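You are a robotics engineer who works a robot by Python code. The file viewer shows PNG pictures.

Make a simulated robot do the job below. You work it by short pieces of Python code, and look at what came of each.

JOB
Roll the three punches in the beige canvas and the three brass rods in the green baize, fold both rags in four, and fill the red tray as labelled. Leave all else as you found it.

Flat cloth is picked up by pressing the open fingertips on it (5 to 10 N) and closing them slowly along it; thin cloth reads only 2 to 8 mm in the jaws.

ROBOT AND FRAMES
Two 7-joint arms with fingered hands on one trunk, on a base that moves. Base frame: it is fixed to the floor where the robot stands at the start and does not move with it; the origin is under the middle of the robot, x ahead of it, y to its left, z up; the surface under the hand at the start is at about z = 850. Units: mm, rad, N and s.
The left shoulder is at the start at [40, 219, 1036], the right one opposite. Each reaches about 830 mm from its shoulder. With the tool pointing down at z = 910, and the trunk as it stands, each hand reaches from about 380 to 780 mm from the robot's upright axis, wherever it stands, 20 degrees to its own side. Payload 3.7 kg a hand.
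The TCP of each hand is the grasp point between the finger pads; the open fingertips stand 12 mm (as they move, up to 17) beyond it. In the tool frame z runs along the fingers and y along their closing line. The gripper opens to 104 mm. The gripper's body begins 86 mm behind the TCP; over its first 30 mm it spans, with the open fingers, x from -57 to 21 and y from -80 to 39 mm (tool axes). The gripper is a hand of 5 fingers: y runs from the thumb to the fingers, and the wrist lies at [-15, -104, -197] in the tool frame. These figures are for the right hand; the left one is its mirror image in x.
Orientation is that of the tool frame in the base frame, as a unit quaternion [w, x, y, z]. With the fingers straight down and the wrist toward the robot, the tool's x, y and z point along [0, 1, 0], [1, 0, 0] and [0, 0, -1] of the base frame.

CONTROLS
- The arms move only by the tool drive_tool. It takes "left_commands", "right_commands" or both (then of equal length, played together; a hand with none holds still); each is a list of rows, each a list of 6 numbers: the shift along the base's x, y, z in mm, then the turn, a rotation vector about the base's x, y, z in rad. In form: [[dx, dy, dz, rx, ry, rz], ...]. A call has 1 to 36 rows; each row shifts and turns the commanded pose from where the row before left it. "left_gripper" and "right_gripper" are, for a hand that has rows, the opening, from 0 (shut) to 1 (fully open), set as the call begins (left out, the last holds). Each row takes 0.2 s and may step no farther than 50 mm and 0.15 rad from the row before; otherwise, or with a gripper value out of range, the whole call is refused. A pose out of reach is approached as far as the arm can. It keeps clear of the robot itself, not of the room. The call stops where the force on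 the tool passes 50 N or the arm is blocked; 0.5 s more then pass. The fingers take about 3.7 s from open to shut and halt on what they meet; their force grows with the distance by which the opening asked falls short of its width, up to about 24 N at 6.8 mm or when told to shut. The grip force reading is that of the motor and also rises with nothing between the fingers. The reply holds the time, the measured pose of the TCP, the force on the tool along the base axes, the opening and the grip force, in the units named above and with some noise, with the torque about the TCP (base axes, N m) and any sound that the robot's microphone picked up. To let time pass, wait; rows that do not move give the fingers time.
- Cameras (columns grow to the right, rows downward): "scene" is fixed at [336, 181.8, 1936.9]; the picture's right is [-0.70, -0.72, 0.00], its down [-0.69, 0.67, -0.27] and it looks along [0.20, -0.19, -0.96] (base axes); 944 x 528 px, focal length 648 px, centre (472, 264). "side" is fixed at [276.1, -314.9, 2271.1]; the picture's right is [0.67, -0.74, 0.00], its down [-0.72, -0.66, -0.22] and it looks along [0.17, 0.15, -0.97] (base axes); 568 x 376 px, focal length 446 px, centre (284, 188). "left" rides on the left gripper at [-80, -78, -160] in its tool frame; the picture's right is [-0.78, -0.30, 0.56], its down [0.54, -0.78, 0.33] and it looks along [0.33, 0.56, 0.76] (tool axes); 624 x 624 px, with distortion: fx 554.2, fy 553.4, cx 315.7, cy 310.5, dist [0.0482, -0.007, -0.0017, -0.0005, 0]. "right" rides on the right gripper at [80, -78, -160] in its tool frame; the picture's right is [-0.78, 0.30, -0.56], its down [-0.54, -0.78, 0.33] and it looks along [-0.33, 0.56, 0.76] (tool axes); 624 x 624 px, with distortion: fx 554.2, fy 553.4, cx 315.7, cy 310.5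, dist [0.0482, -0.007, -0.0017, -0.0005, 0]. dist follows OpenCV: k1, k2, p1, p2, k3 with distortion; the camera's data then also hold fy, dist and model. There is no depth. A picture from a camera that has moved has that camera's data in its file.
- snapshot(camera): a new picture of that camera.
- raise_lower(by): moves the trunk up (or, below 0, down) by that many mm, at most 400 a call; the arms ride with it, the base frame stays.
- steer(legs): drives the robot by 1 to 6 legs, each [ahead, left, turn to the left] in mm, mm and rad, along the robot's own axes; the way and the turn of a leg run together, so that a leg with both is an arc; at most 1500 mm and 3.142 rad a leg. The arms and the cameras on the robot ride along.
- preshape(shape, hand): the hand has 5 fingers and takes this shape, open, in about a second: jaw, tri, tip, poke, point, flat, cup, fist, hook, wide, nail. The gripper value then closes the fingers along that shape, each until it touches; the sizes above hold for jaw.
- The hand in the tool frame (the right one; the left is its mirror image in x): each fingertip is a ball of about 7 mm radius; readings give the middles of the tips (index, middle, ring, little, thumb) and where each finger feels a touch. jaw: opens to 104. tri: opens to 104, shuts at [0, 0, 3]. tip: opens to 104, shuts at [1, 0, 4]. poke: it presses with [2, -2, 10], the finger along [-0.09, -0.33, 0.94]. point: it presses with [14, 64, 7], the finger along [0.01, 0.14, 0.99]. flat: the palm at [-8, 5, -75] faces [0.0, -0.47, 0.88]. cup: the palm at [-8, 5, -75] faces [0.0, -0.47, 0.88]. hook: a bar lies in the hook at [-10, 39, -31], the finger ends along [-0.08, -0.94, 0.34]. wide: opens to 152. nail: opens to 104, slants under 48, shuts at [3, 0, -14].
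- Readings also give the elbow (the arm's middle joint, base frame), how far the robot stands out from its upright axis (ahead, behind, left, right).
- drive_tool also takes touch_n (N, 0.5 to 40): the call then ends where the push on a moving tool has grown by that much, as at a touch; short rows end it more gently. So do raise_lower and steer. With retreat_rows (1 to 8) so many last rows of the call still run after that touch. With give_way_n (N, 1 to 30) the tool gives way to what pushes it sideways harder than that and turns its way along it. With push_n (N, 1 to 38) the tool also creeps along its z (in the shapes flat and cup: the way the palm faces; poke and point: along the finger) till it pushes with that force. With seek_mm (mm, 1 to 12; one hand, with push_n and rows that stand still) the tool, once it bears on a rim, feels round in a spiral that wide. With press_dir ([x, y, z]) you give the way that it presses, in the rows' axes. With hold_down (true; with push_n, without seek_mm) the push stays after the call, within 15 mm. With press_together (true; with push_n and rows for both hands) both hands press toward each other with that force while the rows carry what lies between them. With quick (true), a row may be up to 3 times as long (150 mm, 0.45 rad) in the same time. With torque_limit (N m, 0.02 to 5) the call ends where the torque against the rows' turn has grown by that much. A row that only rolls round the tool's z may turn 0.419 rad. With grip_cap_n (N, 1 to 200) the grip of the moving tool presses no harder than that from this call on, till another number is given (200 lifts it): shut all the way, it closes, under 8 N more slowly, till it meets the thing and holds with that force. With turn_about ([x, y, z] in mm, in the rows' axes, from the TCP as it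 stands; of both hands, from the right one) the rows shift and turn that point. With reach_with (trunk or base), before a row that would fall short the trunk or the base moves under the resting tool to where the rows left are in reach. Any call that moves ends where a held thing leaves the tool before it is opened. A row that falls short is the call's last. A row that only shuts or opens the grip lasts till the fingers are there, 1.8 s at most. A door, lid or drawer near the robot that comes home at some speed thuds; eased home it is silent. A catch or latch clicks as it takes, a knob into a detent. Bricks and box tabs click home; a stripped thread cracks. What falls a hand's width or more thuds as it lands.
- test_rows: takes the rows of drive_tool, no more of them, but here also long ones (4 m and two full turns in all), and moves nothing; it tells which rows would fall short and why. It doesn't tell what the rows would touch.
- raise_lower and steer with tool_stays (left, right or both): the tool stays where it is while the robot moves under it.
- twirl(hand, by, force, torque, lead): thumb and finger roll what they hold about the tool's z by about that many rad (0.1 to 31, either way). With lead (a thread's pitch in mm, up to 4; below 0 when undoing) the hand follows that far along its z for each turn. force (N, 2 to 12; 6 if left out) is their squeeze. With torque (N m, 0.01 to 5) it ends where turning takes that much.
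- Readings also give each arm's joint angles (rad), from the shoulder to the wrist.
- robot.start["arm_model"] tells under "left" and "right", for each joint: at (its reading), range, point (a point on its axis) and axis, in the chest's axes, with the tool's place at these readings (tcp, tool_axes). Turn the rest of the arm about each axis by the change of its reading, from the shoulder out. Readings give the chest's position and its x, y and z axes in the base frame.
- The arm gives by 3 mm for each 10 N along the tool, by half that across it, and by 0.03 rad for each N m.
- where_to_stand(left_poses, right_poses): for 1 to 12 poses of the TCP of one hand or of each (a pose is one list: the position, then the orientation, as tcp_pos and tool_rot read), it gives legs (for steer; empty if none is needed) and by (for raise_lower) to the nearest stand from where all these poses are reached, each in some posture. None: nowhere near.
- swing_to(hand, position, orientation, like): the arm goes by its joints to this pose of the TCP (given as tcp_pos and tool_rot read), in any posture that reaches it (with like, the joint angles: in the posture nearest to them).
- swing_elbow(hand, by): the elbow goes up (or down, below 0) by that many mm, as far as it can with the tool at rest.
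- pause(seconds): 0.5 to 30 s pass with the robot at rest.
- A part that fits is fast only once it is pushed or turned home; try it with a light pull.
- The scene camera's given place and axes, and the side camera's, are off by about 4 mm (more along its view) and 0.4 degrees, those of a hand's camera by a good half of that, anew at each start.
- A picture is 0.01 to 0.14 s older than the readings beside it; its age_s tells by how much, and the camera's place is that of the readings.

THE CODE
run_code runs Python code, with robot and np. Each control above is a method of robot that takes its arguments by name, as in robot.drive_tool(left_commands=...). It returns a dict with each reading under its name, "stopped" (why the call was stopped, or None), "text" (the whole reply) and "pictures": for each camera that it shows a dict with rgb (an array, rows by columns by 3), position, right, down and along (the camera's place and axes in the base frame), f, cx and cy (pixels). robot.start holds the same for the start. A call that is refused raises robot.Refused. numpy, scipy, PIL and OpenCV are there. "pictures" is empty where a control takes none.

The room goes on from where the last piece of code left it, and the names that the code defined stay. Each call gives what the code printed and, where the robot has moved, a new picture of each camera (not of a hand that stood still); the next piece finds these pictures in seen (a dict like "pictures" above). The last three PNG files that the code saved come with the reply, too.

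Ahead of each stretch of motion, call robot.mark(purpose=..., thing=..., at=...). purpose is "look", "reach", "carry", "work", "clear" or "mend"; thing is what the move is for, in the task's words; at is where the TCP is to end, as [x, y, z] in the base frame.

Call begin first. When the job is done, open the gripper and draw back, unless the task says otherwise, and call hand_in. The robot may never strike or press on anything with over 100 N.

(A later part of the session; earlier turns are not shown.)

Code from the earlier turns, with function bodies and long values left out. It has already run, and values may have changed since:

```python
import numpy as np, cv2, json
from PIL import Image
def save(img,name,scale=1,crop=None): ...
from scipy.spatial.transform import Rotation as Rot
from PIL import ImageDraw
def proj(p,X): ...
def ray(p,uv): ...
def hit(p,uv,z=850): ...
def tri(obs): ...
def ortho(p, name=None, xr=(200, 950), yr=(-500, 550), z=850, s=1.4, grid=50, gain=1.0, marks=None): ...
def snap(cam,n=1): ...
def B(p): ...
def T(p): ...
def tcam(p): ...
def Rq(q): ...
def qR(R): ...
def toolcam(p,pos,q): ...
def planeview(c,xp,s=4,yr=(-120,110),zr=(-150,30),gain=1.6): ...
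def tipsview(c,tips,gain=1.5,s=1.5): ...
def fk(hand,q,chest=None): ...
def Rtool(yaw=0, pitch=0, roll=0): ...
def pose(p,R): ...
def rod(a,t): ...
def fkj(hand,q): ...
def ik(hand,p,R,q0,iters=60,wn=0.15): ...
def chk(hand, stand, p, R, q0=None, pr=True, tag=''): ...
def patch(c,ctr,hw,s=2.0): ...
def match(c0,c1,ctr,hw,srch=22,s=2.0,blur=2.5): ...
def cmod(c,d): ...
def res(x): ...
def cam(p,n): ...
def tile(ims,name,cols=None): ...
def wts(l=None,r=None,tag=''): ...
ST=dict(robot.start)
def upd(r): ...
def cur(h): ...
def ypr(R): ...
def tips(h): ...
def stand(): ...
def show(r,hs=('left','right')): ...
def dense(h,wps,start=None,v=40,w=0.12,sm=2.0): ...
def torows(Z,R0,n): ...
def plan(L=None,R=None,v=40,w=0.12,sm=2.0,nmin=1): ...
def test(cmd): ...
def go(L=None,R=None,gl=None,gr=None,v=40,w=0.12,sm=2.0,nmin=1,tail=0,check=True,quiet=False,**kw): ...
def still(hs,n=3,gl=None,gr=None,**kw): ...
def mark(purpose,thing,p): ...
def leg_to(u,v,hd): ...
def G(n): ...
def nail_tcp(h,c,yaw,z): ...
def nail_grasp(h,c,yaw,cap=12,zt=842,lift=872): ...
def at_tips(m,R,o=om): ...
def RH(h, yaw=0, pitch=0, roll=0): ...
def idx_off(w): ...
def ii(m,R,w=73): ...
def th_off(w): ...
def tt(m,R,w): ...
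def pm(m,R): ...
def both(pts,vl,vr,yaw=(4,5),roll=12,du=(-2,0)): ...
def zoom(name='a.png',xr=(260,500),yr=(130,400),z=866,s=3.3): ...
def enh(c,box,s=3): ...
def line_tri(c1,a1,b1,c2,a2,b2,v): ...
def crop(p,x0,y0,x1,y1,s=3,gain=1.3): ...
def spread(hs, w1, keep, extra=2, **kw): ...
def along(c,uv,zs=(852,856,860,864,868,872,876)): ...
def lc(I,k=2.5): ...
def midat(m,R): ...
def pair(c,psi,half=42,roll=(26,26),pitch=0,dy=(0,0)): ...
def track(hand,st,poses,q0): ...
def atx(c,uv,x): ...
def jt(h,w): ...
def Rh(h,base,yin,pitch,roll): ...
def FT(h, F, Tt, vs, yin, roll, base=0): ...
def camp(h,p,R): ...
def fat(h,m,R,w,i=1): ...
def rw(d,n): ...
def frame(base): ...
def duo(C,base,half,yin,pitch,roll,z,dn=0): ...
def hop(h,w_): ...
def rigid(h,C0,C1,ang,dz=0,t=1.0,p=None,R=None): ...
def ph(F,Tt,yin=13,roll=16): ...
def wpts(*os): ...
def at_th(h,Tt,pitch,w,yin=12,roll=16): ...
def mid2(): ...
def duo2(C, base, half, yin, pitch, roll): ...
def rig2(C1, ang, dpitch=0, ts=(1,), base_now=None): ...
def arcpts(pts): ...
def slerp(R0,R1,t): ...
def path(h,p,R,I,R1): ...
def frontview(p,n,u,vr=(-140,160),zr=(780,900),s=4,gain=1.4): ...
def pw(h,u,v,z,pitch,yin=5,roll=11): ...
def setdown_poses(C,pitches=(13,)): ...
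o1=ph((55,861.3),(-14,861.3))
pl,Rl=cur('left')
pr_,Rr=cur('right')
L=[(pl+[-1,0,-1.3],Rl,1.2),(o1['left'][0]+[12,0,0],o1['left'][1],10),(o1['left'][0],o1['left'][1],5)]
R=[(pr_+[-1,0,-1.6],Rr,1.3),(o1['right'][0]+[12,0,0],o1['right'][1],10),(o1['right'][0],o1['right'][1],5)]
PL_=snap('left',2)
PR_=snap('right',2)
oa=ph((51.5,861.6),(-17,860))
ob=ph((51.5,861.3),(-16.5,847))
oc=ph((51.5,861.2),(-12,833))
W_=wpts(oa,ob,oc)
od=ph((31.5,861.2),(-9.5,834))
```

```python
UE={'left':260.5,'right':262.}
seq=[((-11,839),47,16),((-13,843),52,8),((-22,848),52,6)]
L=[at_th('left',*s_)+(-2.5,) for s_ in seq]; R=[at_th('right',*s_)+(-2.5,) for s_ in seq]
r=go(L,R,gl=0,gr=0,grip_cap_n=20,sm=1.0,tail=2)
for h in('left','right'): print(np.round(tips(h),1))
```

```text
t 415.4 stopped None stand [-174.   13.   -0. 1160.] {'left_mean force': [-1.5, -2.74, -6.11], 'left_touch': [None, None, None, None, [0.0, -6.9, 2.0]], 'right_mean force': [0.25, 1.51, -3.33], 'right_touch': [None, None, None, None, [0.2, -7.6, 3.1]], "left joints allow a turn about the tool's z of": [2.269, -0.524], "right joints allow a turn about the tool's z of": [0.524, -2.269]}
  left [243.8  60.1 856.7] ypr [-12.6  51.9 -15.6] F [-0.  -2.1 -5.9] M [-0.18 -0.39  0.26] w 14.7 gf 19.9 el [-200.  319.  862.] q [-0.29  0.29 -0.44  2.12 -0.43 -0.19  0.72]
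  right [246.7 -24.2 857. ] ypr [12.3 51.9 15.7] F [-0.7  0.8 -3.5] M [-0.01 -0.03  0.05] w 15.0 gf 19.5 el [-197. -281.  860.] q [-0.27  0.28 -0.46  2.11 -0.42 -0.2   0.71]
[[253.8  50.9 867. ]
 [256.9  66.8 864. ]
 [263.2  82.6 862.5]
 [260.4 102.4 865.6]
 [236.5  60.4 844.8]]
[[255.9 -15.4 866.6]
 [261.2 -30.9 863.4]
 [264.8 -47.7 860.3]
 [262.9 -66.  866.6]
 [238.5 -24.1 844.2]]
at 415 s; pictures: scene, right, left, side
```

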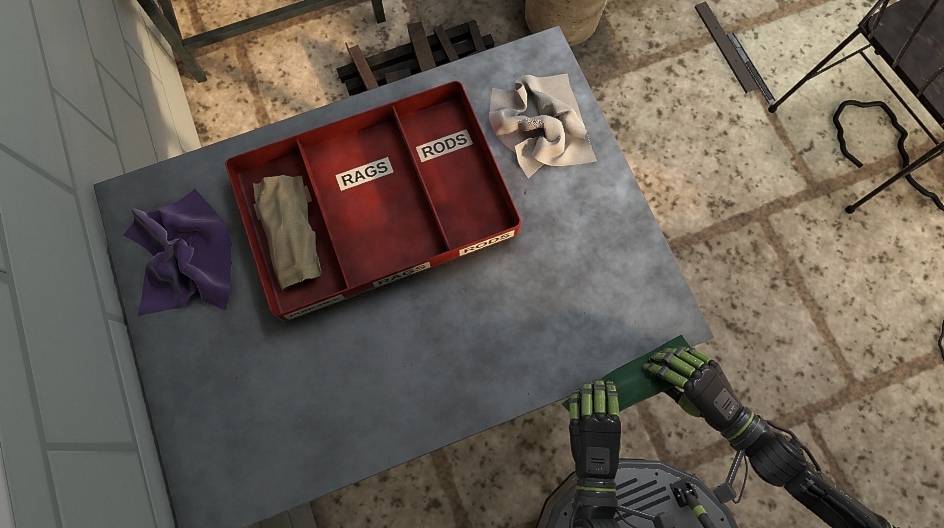

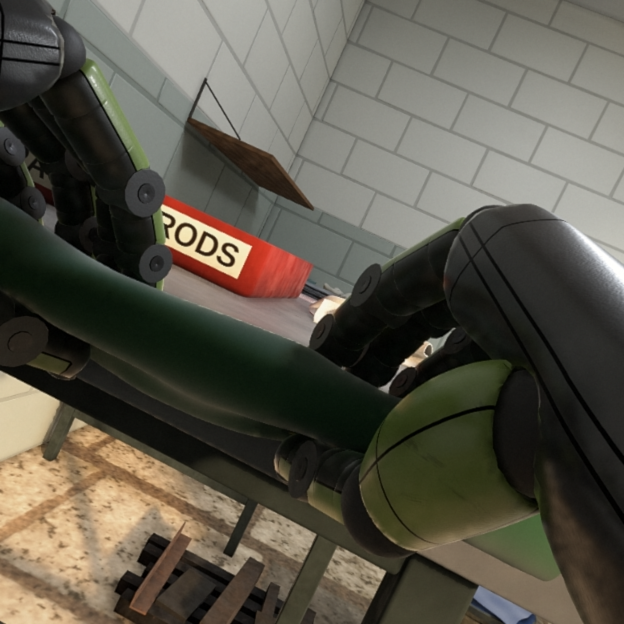

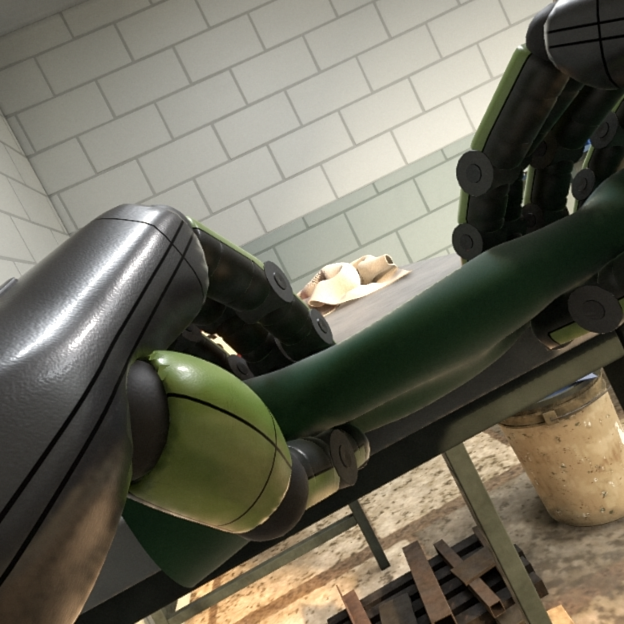

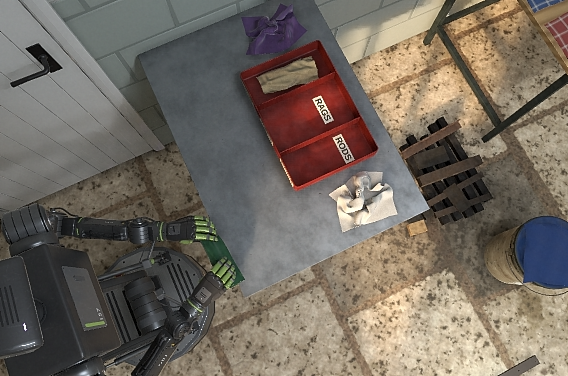

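```python
PL_=snap('left',2); PR_=snap('right',2)
zoom('a.png',xr=(180,320),yr=(-130,150),z=860,s=3.2)
tile([crop(PL_,100,200,624,624,1.8,2.4),crop(PR_,0,200,624,624,1.8,2.4)],'b.png',2)
```

```text
at 416 s; pictures: a.png
```

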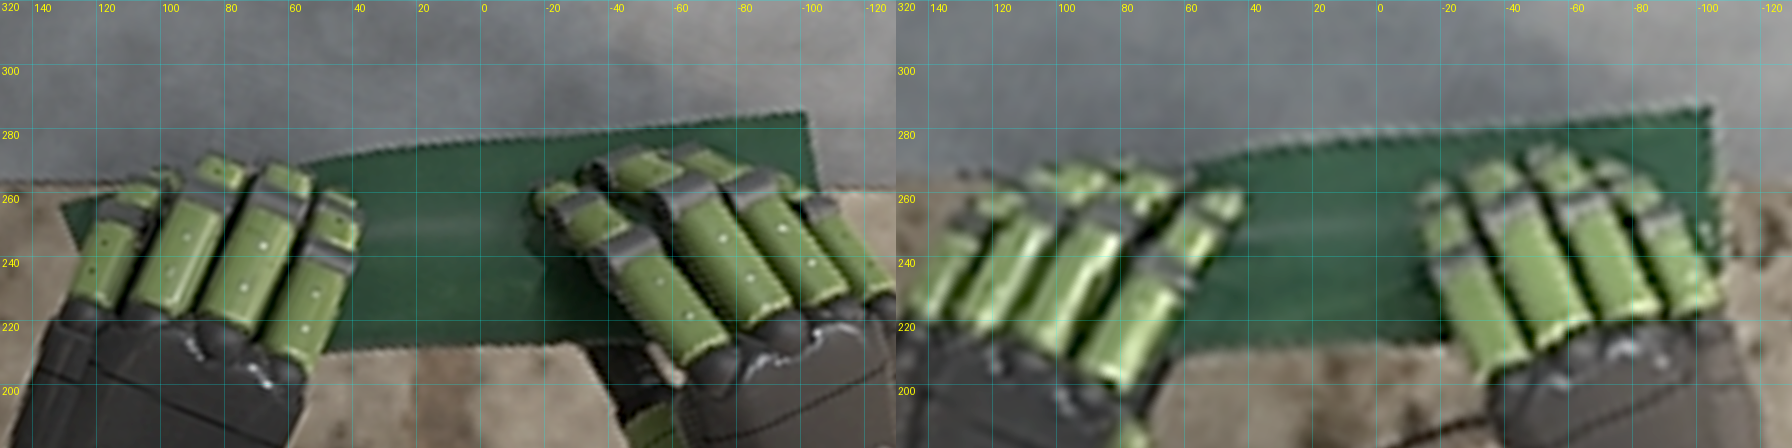

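View b.png

```text
The path b.png is not an absolute path, it should start with `/`. Maybe you meant /b.png?
```

```python
tile([crop(PL_,100,200,624,624,1.7,2.4),crop(PR_,0,200,524,624,1.7,2.4)],'c.png',2)
```

```text
at 416 s; pictures: c.png
```

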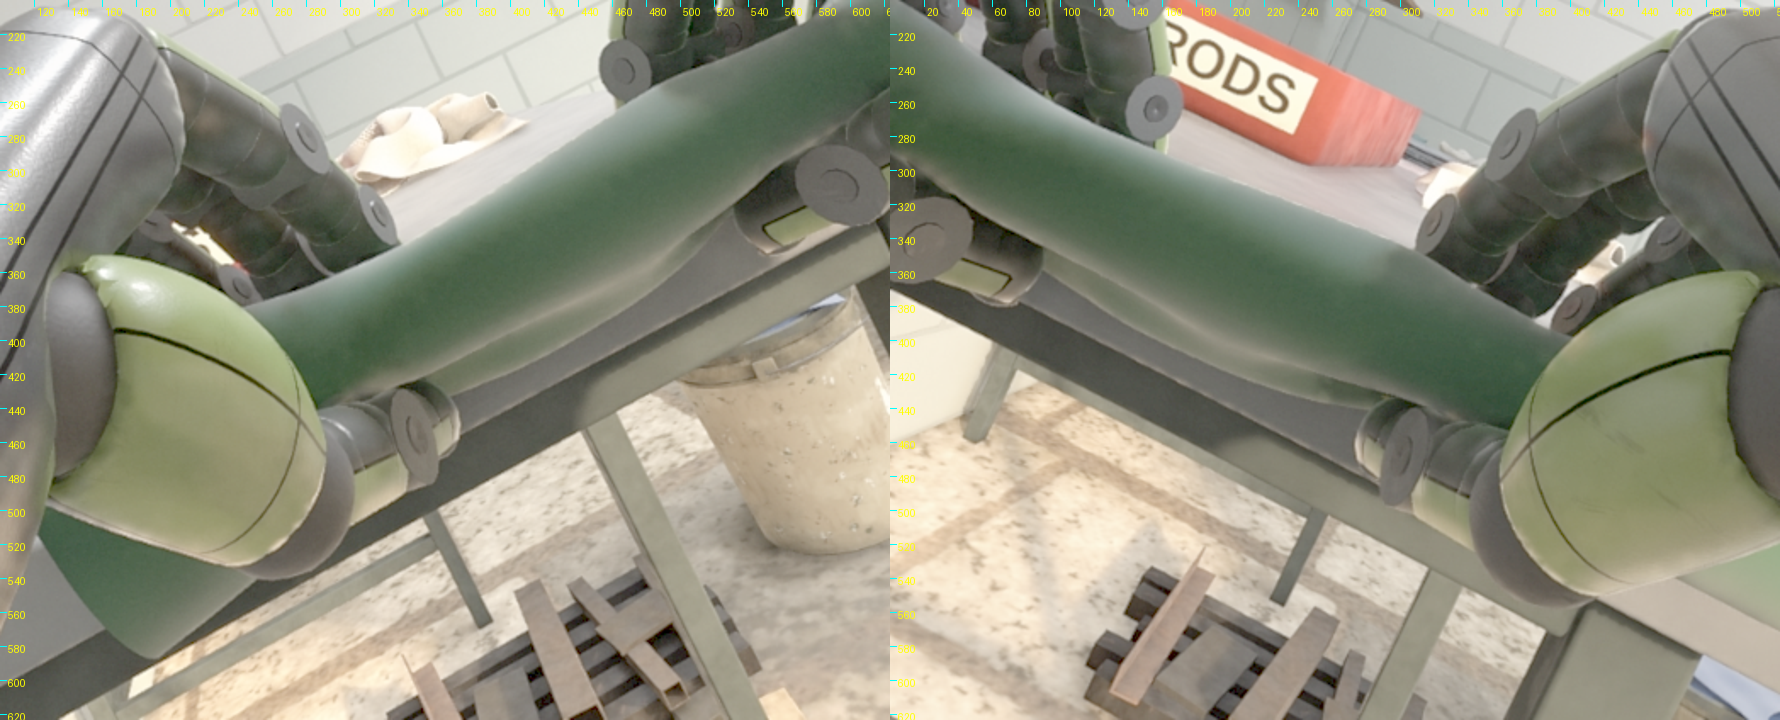

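```python
C0=(cur('left')[0]+cur('right')[0])/2; print(C0)
a=rig2(C0+[2,0,26],0,-6); b=rig2([275,17.5,930],0,-24); c=rig2([311,17.5,975],0,-40)
for k in 'LR': print(np.round(c[k][0][0],1),ypr(c[k][0][1]))
L=[a['L'][0]+(8,),b['L'][0],c['L'][0]]; R=[a['R'][0]+(8,),b['R'][0],c['R'][0]]
cmd=plan(L,R,v=22,w=0.08,sm=2); print(len(cmd['left_commands']),test(cmd))
# poses at the tray
def rigset(Cn,ang):
    o={}
    Cm=(c['L'][0][0]+c['R'][0][0])/2; Q=Rot.from_euler('z',ang,degrees=True).as_matrix()
    for k,h in(('L','left'),('R','right')): o[h]=(np.array(Cn,float)+Q@(c[k][0][0]-Cm),Q@c[k][0][1])
    return o
for st in((172,355,-33,1160),(175,375,-35,1160),(185,360,-30,1160)):
    n_,a_=frame(st[2]); Cs=np.array([st[0],st[1],975])+485*n_+4.5*a_
    seqp=[rigset(Cs+(np.array([700,138,975])-Cs)*t,st[2]+(-90-st[2])*t) for t in(0,.25,.5,.75,1)]+[rigset([700,138,z],-90) for z in(920,868)]
    for h,q0 in(('left',[0.7,0.3,-0.58,1.8,0.57,-1.46,0.61]),('right',[0.7,0.3,-0.58,1.8,0.57,-1.46,0.61])):
        tr=track(h,st,[s_[h] for s_ in seqp],np.array(q0))
        print(st,h,[(round(x[0]),round(x[1],2)) for x in tr],np.round(tr[0][2]),np.round(tr[-1][2]))
```

```text
[245.2496281   17.94561002 856.85      ]
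[309.4  59.6 974.9] [ -7.2  12.7 -25.1]
[312.6 -24.6 975.1] [ 8.5 12.3 22.4]
13 every row is in reach
(172, 355, -33, 1160) left [(0, np.float64(0.35)), (0, np.float64(0.58)), (0, np.float64(0.87)), (0, np.float64(0.71)), (0, np.float64(0.47)), (0, np.float64(0.52)), (0, np.float64(0.4))] [554. 527. 939.] [ 610.  420. 1054.]
(172, 355, -33, 1160) right [(0, np.float64(0.38)), (0, np.float64(0.4)), (0, np.float64(0.23)), (0, np.float64(0.06)), (0, np.float64(0.09)), (0, np.float64(0.17)), (0, np.float64(0.17))] [185. -67. 949.] [ 364.   36. 1053.]
(175, 375, -35, 1160) left [(0, np.float64(0.35)), (0, np.float64(0.57)), (0, np.float64(0.87)), (0, np.float64(0.73)), (0, np.float64(0.49)), (0, np.float64(0.54)), (0, np.float64(0.42))] [563. 533. 939.] [ 615.  429. 1051.]
(175, 375, -35, 1160) right [(0, np.float64(0.38)), (0, np.float64(0.41)), (0, np.float64(0.26)), (0, np.float64(0.1)), (0, np.float64(0.1)), (0, np.float64(0.18)), (0, np.float64(0.19))] [173. -47. 949.] [ 352.   46. 1046.]
(185, 360, -30, 1160) left [(0, np.float64(0.35)), (0, np.float64(0.58)), (0, np.float64(0.87)), (0, np.float64(0.72)), (0, np.float64(0.49)), (0, np.float64(0.53)), (0, np.float64(0.36))] [558. 551. 939.] [ 611.  421. 1057.]
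(185, 360, -30, 1160) right [(0, np.float64(0.38)), (0, np.float64(0.38)), (0, np.float64(0.21)), (0, np.float64(0.03)), (0, np.float64(0.14)), (0, np.float64(0.15)), (0, np.float64(0.13))] [220. -61. 949.] [ 386.   22. 1065.]
at 416 s; pictures: scene, side
```

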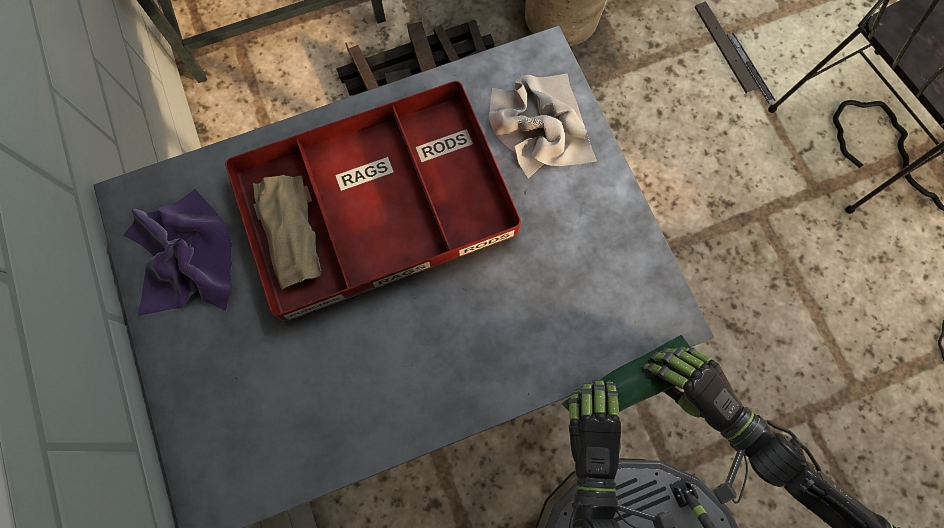

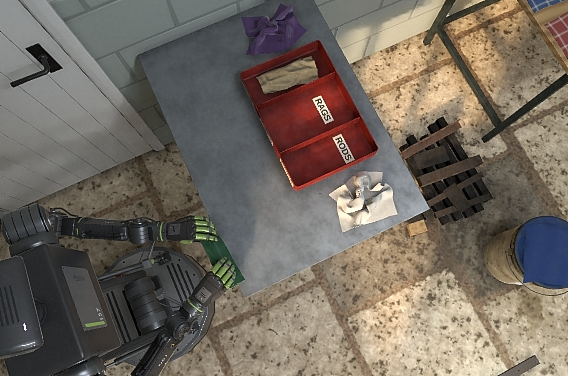

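```python
ST_R=(175,362,-34)
n_,a_=frame(ST_R[2]); dd=np.array([700-ST_R[0],138-ST_R[1],0.]); rel=(dd@n_,dd@a_); s=stand(); print(rel,s)
Cc=np.array([s[0]+rel[0],s[1]+rel[1],972.]); yawc=-90-ST_R[2]+s[2]
a=rig2(C0+[3,0,26],0,-6)
w1=duo2([280,22,930],-3,41.5,11,28,21); w2=duo2([335,62,968],yawc*0.45,41.5,11,14,20); w3=duo2(Cc,yawc,41.5,11,12,20)
L=[a['L'][0]+(8,),w1[0],w2[0],w3[0]]; R=[a['R'][0]+(8,),w1[1],w2[1],w3[1]]
# the same timing for both hands
def sync(L,R,v=24,w=0.075,first=None):
    pl,Rl=cur('left'); pr_,Rr=cur('right'); Lo=[];Ro=[]
    for l,r_ in zip(L,R):
        vv=l[2] if len(l)>2 else v
        dt=-vv if vv<0 else max(np.linalg.norm(l[0]-pl)/vv,np.linalg.norm(r_[0]-pr_)/vv,np.linalg.norm(Rot.from_matrix(l[1]@Rl.T).as_rotvec())/w,np.linalg.norm(Rot.from_matrix(r_[1]@Rr.T).as_rotvec())/w)
        Lo.append((l[0],l[1],-dt)); Ro.append((r_[0],r_[1],-dt)); pl,Rl,pr_,Rr=l[0],l[1],r_[0],r_[1]
    return Lo,Ro
L,R=sync(L,R)
cmd=plan(L,R,sm=2.5); print(len(cmd['left_commands']),test(cmd))
for W_ in(L,R): print([np.round(x[0]).tolist() for x in W_])
print([round(np.linalg.norm(l[0]-r_[0]),1) for l,r_ in zip(L,R)])
# then lowering, as seen from this stand
w4=duo2(Cc-[0,0,106],yawc,41.5,11,12,20)
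print(test(plan(L+[w4[0]+(-6,)],R+[w4[1]+(-6,)],sm=2.5)))
```

```text
(np.float64(560.5039359688442), np.float64(107.8718580698128)) (np.float64(-173.8903737010823), np.float64(13.497701067142577), np.float64(-0.48912868718060143), 1160.2)
24 every row is in reach
[[247.0, 60.0, 883.0], [279.0, 65.0, 930.0], [350.0, 101.0, 968.0], [418.0, 146.0, 972.0]]
[[250.0, -24.0, 883.0], [278.0, -19.0, 930.0], [317.0, 25.0, 968.0], [352.0, 98.0, 972.0]]
[np.float64(84.3), np.float64(84.9), np.float64(83.6), np.float64(81.7)]
every row is in reach
at 416 s; pictures: scene, side
```

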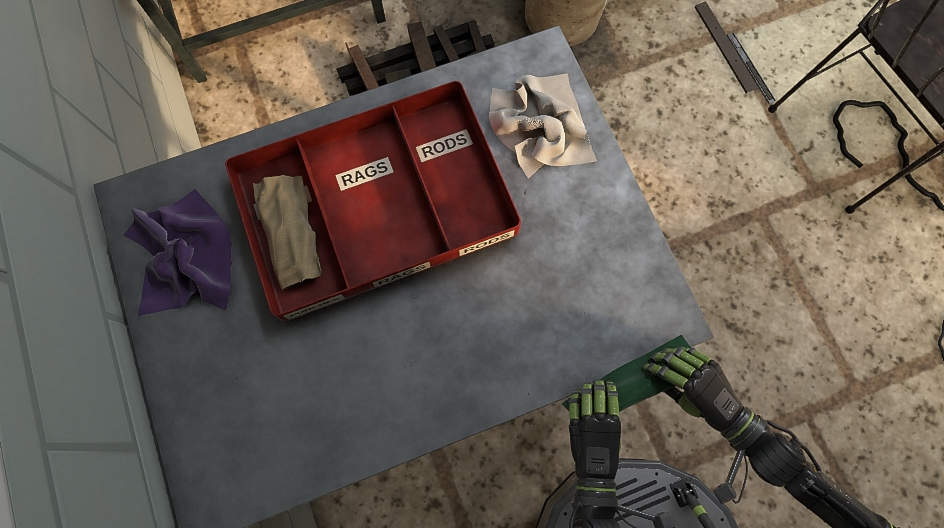

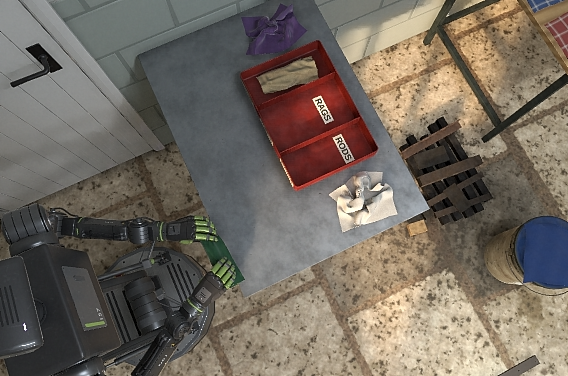

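```python
w15=duo2([305,38,953],yawc*0.22,41.5,11,20,20.5); w25=duo2((np.array([335,62,968])+Cc)/2+[0,0,1],yawc*0.725,41.5,11,13,20)
L,R=sync([a['L'][0]+(8,),w1[0],w15[0],w2[0],w25[0],w3[0]],[a['R'][0]+(8,),w1[1],w15[1],w2[1],w25[1],w3[1]])
mark('carry','baize roll with rods',[700,138,868])
r=go(L,R,sm=2.5)
print(leg_to(*ST_R))
```

```text
t 424.0 stopped None stand [-174.   13.   -0. 1160.] {'right_touch': [None, None, None, None, [2.1, -7.2, -8.2]], "left joints allow a turn about the tool's z of": [0.349, -2.793], "right joints allow a turn about the tool's z of": [1.047, -1.92]}
  left [418.9 145.9 972.4] ypr [-67.6  11.9 -17.8] F [-1.8 -0.5 -3.2] M [-0.01 -0.1   0.1 ] w 4.5 gf 6.5 el [ 150.  345. 1058.] q [ 1.16  0.39 -0.61  0.92  1.6  -1.56 -0.77]
  right [352.3  98.6 972.9] ypr [-45.5  11.8  17.8] F [ 1.3  0.2 -4.1] M [0.06 0.08 0.09] w 5.9 gf 19.7 el [ 178. -149. 1127.] q [ 1.46 -0.12 -1.54  1.47  0.61 -1.96  2.26]
[233.2029581548468, 442.5461581194123, -0.5848750396208131]
at 424 s; pictures: scene, right, left, side
```

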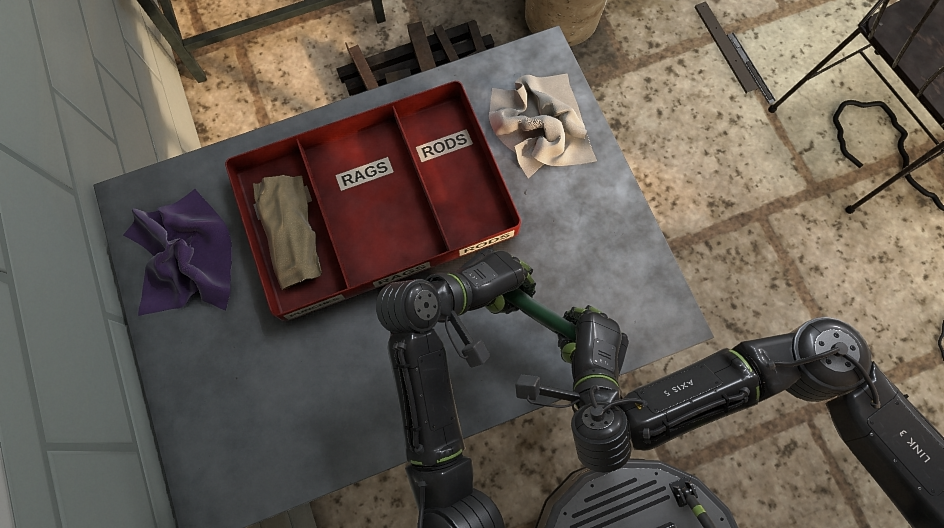

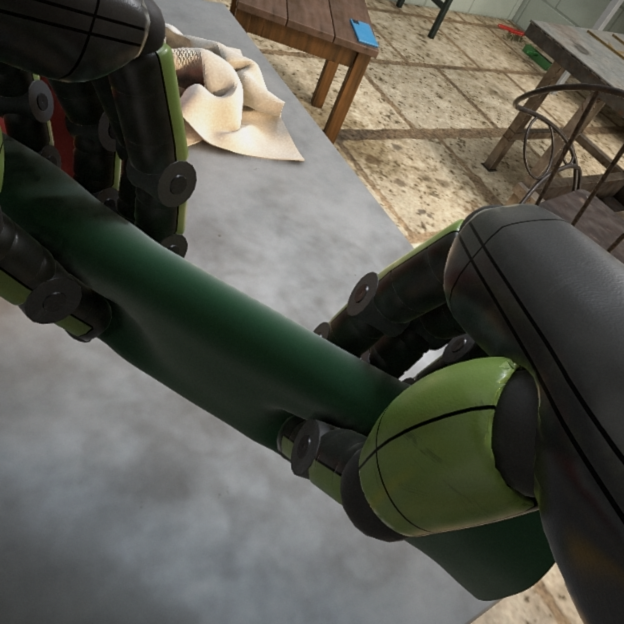

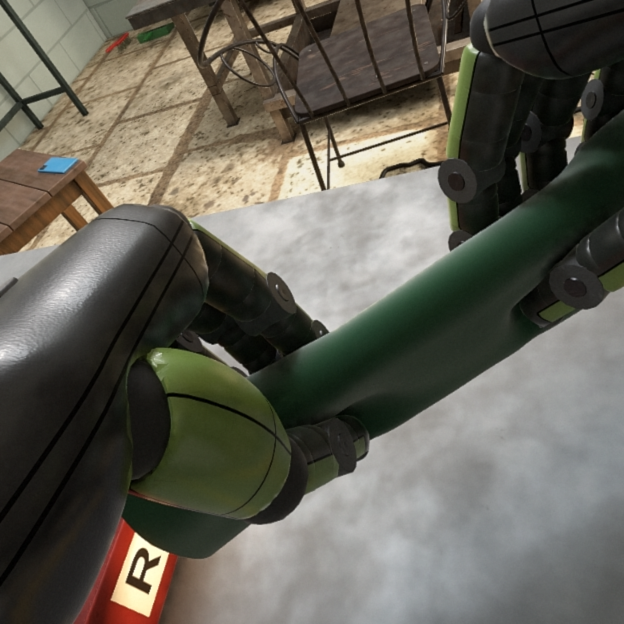

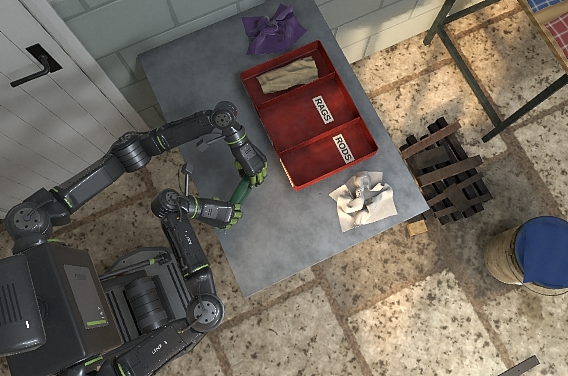

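```python
S1=snap('scene',4); S2=snap('side',4)
tile([crop(S1,440,230,660,400,4.2,1.8),crop(S2,180,130,300,250,6,1.8)],'a.png',2)
PL_=snap('left',2); PR_=snap('right',2)
tile([crop(PL_,100,140,624,624,1.7,2.2),crop(PR_,0,140,624,624,1.7,2.2)],'b.png',2)
for h in('left','right'): print(np.round(ST[h+'_fingertips'],1)); print(np.round(tips(h),1))
```

```text
[[ -6.4  12.1   4.7]
 [ 10.7   9.6   4.9]
 [ 28.2   8.1   0.1]
 [ 42.3   5.6 -11.8]
 [ -2.3 -11.8   3.3]]
[[416.7 131.6 972.4]
 [431.2 139.  966.6]
 [447.4 147.1 965.5]
 [461.7 157.3 971.9]
 [411.8 154.9 967.6]]
[[  7.3  11.6   4.1]
 [-10.7   7.2   3.3]
 [-28.3   5.3  -0.3]
 [-43.9   6.7 -12.3]
 [  1.1  -8.7   1.7]]
[[366.4  96.1 973.6]
 [351.7  86.2 968.1]
 [337.9  74.8 965.8]
 [324.7  61.8 972.6]
 [347.7 105.6 969.9]]
at 424 s; pictures: a.png
```

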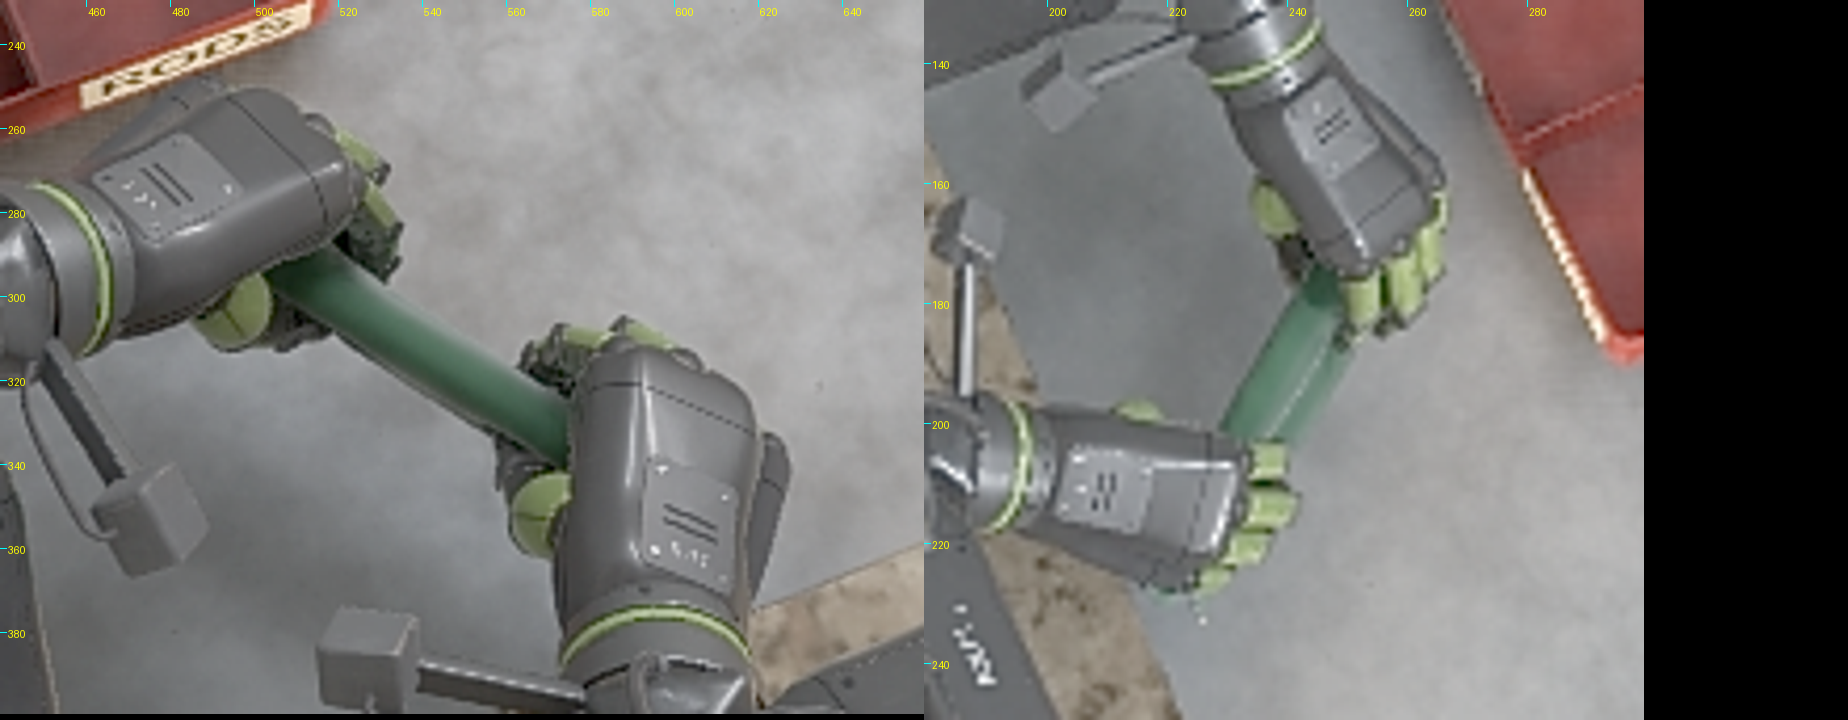

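```python
def sideview(p,n,C,yaw,dn=0,ar=(-140,140),zr=(-70,50),s=4,gain=2.0):
    n_,a_=frame(yaw); W=int((ar[1]-ar[0])*s); H=int((zr[1]-zr[0])*s)
    jj,i2=np.meshgrid(np.arange(W),np.arange(H))
    X=np.array(C,float)+dn*n_+(ar[1]-jj/s)[...,None]*a_+(zr[1]-i2/s)[...,None]*np.array([0,0,1.])
    uv=proj(cam(p,n),X).astype(np.float32)
    im=cv2.remap(np.ascontiguousarray(p['rgb']),uv[...,0],uv[...,1],cv2.INTER_CUBIC); im=np.clip(255*(im/255.)**(1/gain),0,255).astype(np.uint8)
    I=Image.fromarray(im); D=ImageDraw.Draw(I,'RGBA')
    for z in range(zr[0],zr[1]+1,10): D.line([(0,(zr[1]-z)*s),(W,(zr[1]-z)*s)],fill=(0,255,255,60)); D.text((2,(zr[1]-z)*s),str(z),fill=(255,255,0,255))
    for v in range(ar[0],ar[1]+1,20): D.line([((ar[1]-v)*s,0),((ar[1]-v)*s,H)],fill=(0,255,255,60)); D.text(((ar[1]-v)*s+2,2),str(v),fill=(255,255,0,255))
    return I
Cm=(cur('left')[0]+cur('right')[0])/2
tile([sideview(PL_,'left',Cm,yawc,-3),sideview(PR_,'right',Cm,yawc,-3)],'a.png',1)
print(np.round(camp('left',*cur('left'))-Cm), frame(yawc))
```

```text
[-35. 118. 157.] (array([ 0.5520952 , -0.83378108,  0.        ]), array([0.83378108, 0.5520952 , 0.        ]))
at 424 s; pictures: a.png
```

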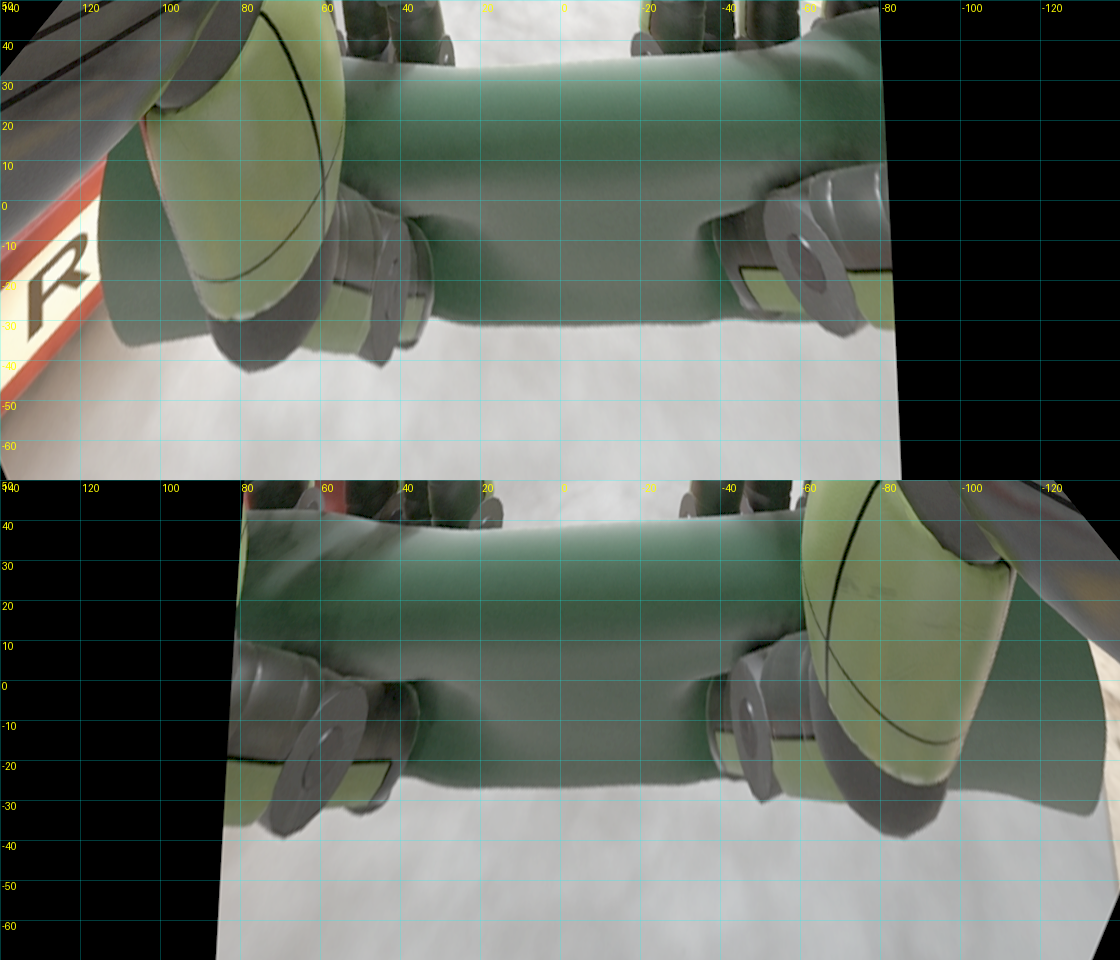

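```python
mark('carry','baize roll with rods',[704,140,880])
r=upd(robot.steer(legs=[leg_to(179,364,-34)])); show(r)
PL_=snap('left',2); PR_=snap('right',2)
tile([ortho(cam(p,n),None,xr=(520,880),yr=(40,260),z=903,s=2.2,grid=20,gain=1.5) for p,n in((PL_,'left'),(PR_,'right'),(snap('scene',2),'scene'),(snap('side',2),'side'))],'a.png',4)
```

```text
t 442.6 stopped None stand [ 184.  369.  -35. 1160.] {'left_touch': [None, None, None, None, [-2.3, -7.7, -2.8]], 'right_touch': [None, None, None, None, [2.4, -7.1, -7.6]]}
  left [744.1 145.3 971.8] ypr [-101.4   11.9  -17.9] F [-0.  -0.8 -4. ] M [-0.03 -0.12  0.2 ] w 0.3 gf 19.9 el [ 632.  462. 1057.] q [ 1.16  0.4  -0.61  0.92  1.6  -1.55 -0.76]
  right [662.4 143.5 972.4] ypr [-79.4  11.9  17.5] F [-0.5  1.4 -2.8] M [0.03 0.06 0.03] w 5.9 gf 20.5 el [ 379.   36. 1127.] q [ 1.46 -0.12 -1.54  1.47  0.61 -1.96  2.25]
at 443 s; pictures: scene, right, left, side, a.png
```

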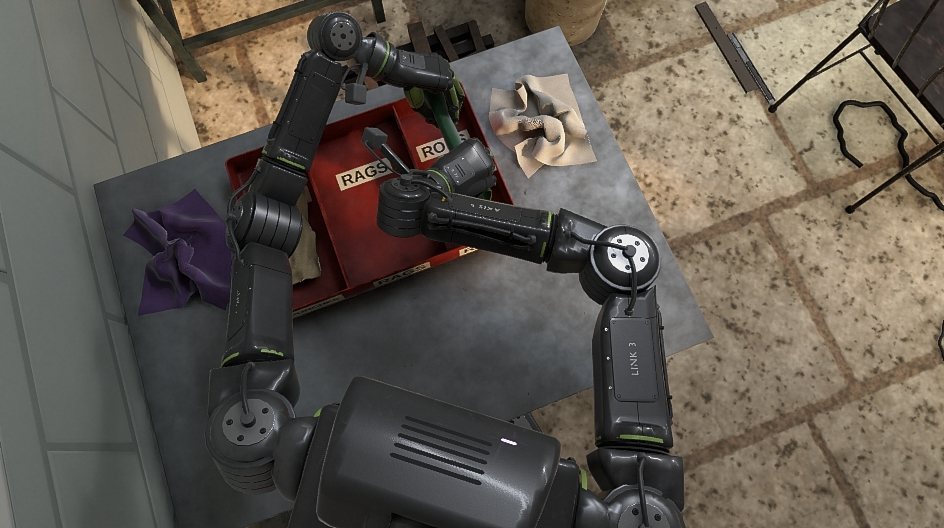

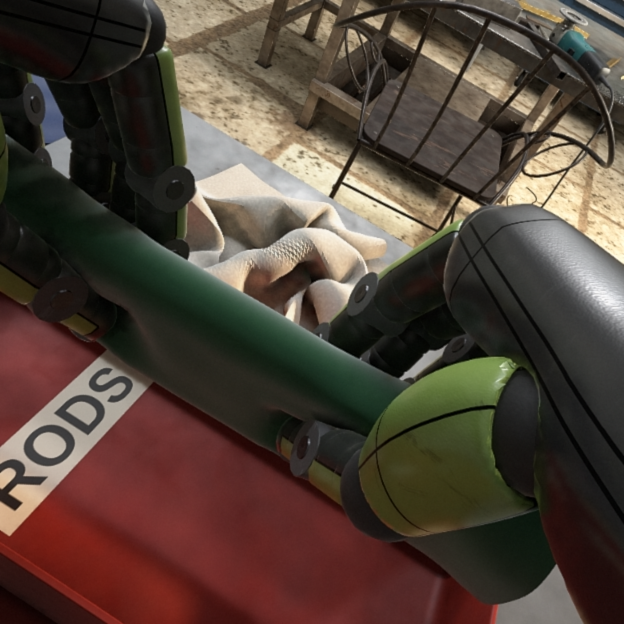

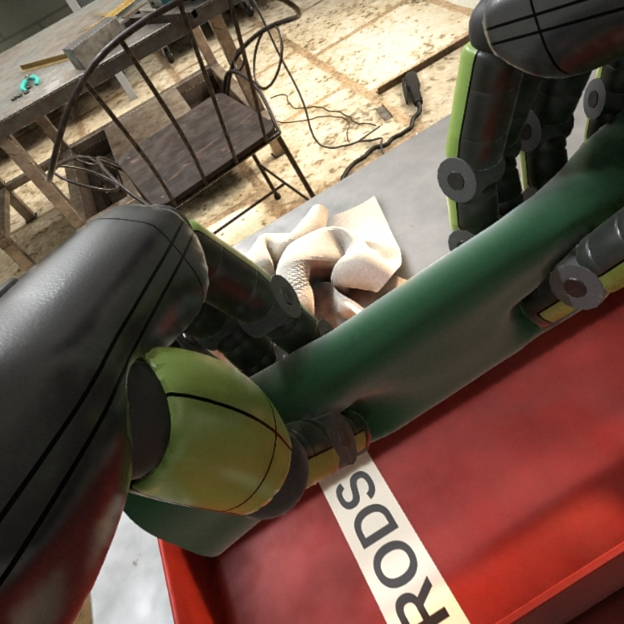

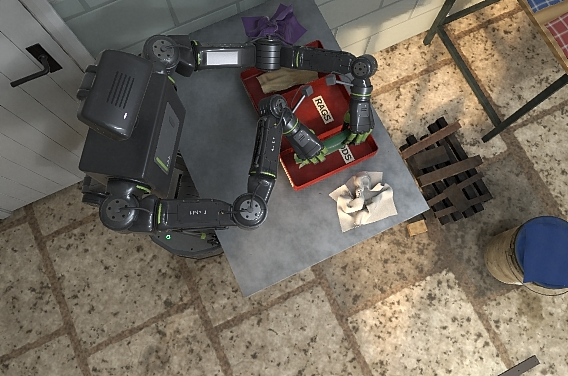

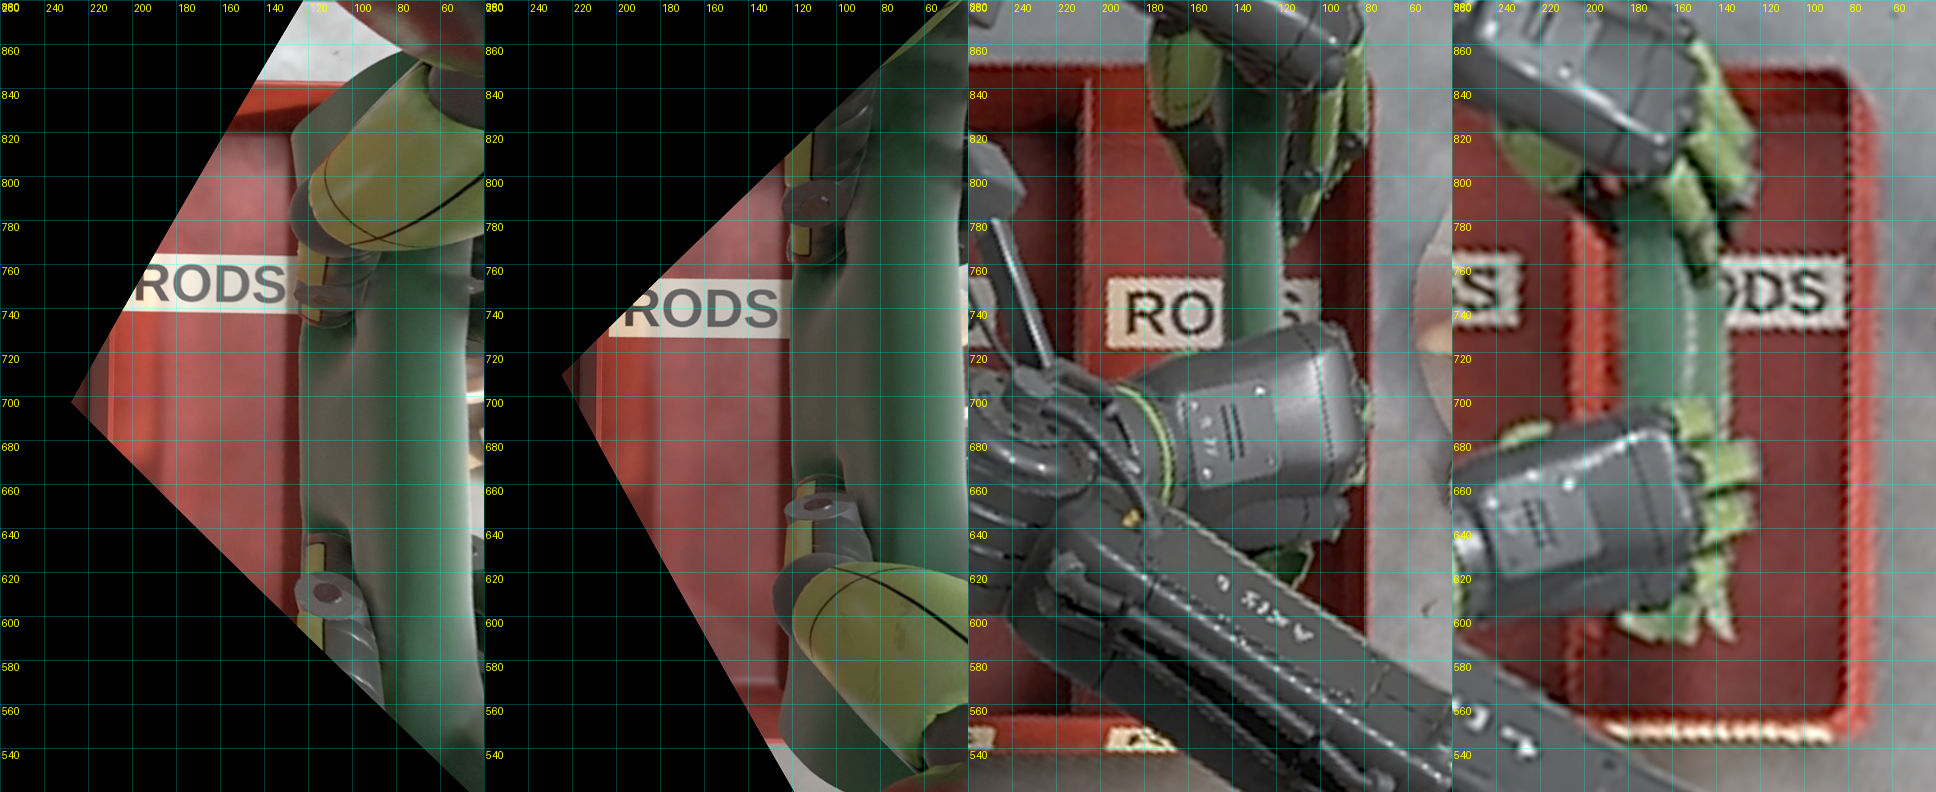

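```python
Ws=[rig2(c_,0.4*t_) for c_,t_ in(([705,157,925],0.7),([705,157,907],1),([705,143,895],1),([705,130,888],1))]
L,R=sync([w_['L'][0]+(sp,) for w_,sp in zip(Ws,(22,12,8,6))],[w_['R'][0] for w_ in Ws])
mark('carry','baize roll with rods',[705,129,880])
r=go(L,R,sm=1.4)
for h in('left','right'): print(np.round(tips(h),1))
PL_=snap('left',2); PR_=snap('right',2)
tile([ortho(cam(p,n),None,xr=(520,880),yr=(40,260),z=880,s=2.2,grid=20,gain=1.8) for p,n in((snap('scene',2),'scene'),(snap('side',2),'side'))],'a.png',2)
```

```text
t 445.2 stopped None stand [ 184.  369.  -35. 1160.] {'left_touch': [None, None, None, None, [-2.5, -7.6, -3.4]], 'right_touch': [None, None, None, None, [1.5, -6.9, -8.2]], "left joints allow a turn about the tool's z of": [0.175, -2.443], "right joints allow a turn about the tool's z of": [1.222, -4.014]}
  left [745.1 130.3 887.2] ypr [-101.2   12.1  -17.9] F [-0.1 -0.7 -4. ] M [-0.04 -0.1   0.21] w 0.3 gf 19.7 el [ 618.  444. 1033.] q [ 1.08  0.32 -0.62  0.75  1.57 -1.45 -0.95]
  right [663.5 128.2 888.2] ypr [-78.9  11.7  17.2] F [-0.1  1.1 -3.5] M [0.01 0.04 0.04] w 5.9 gf 20.5 el [ 371.   33. 1088.] q [ 1.35 -0.09 -1.68  1.41  0.53 -1.82  2.32]
[[734.6 119.3 886. ]
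 [753.  119.1 880.7]
 [769.1 118.9 881. ]
 [787.4 118.5 886.2]
 [742.9 140.3 882.7]]
[[673.8 118.3 888.8]
 [656.1 118.3 883.5]
 [638.2 116.3 881.4]
 [621.  114.7 887.1]
 [664.9 138.3 885.1]]
at 445 s; pictures: scene, right, left, side, a.png
```

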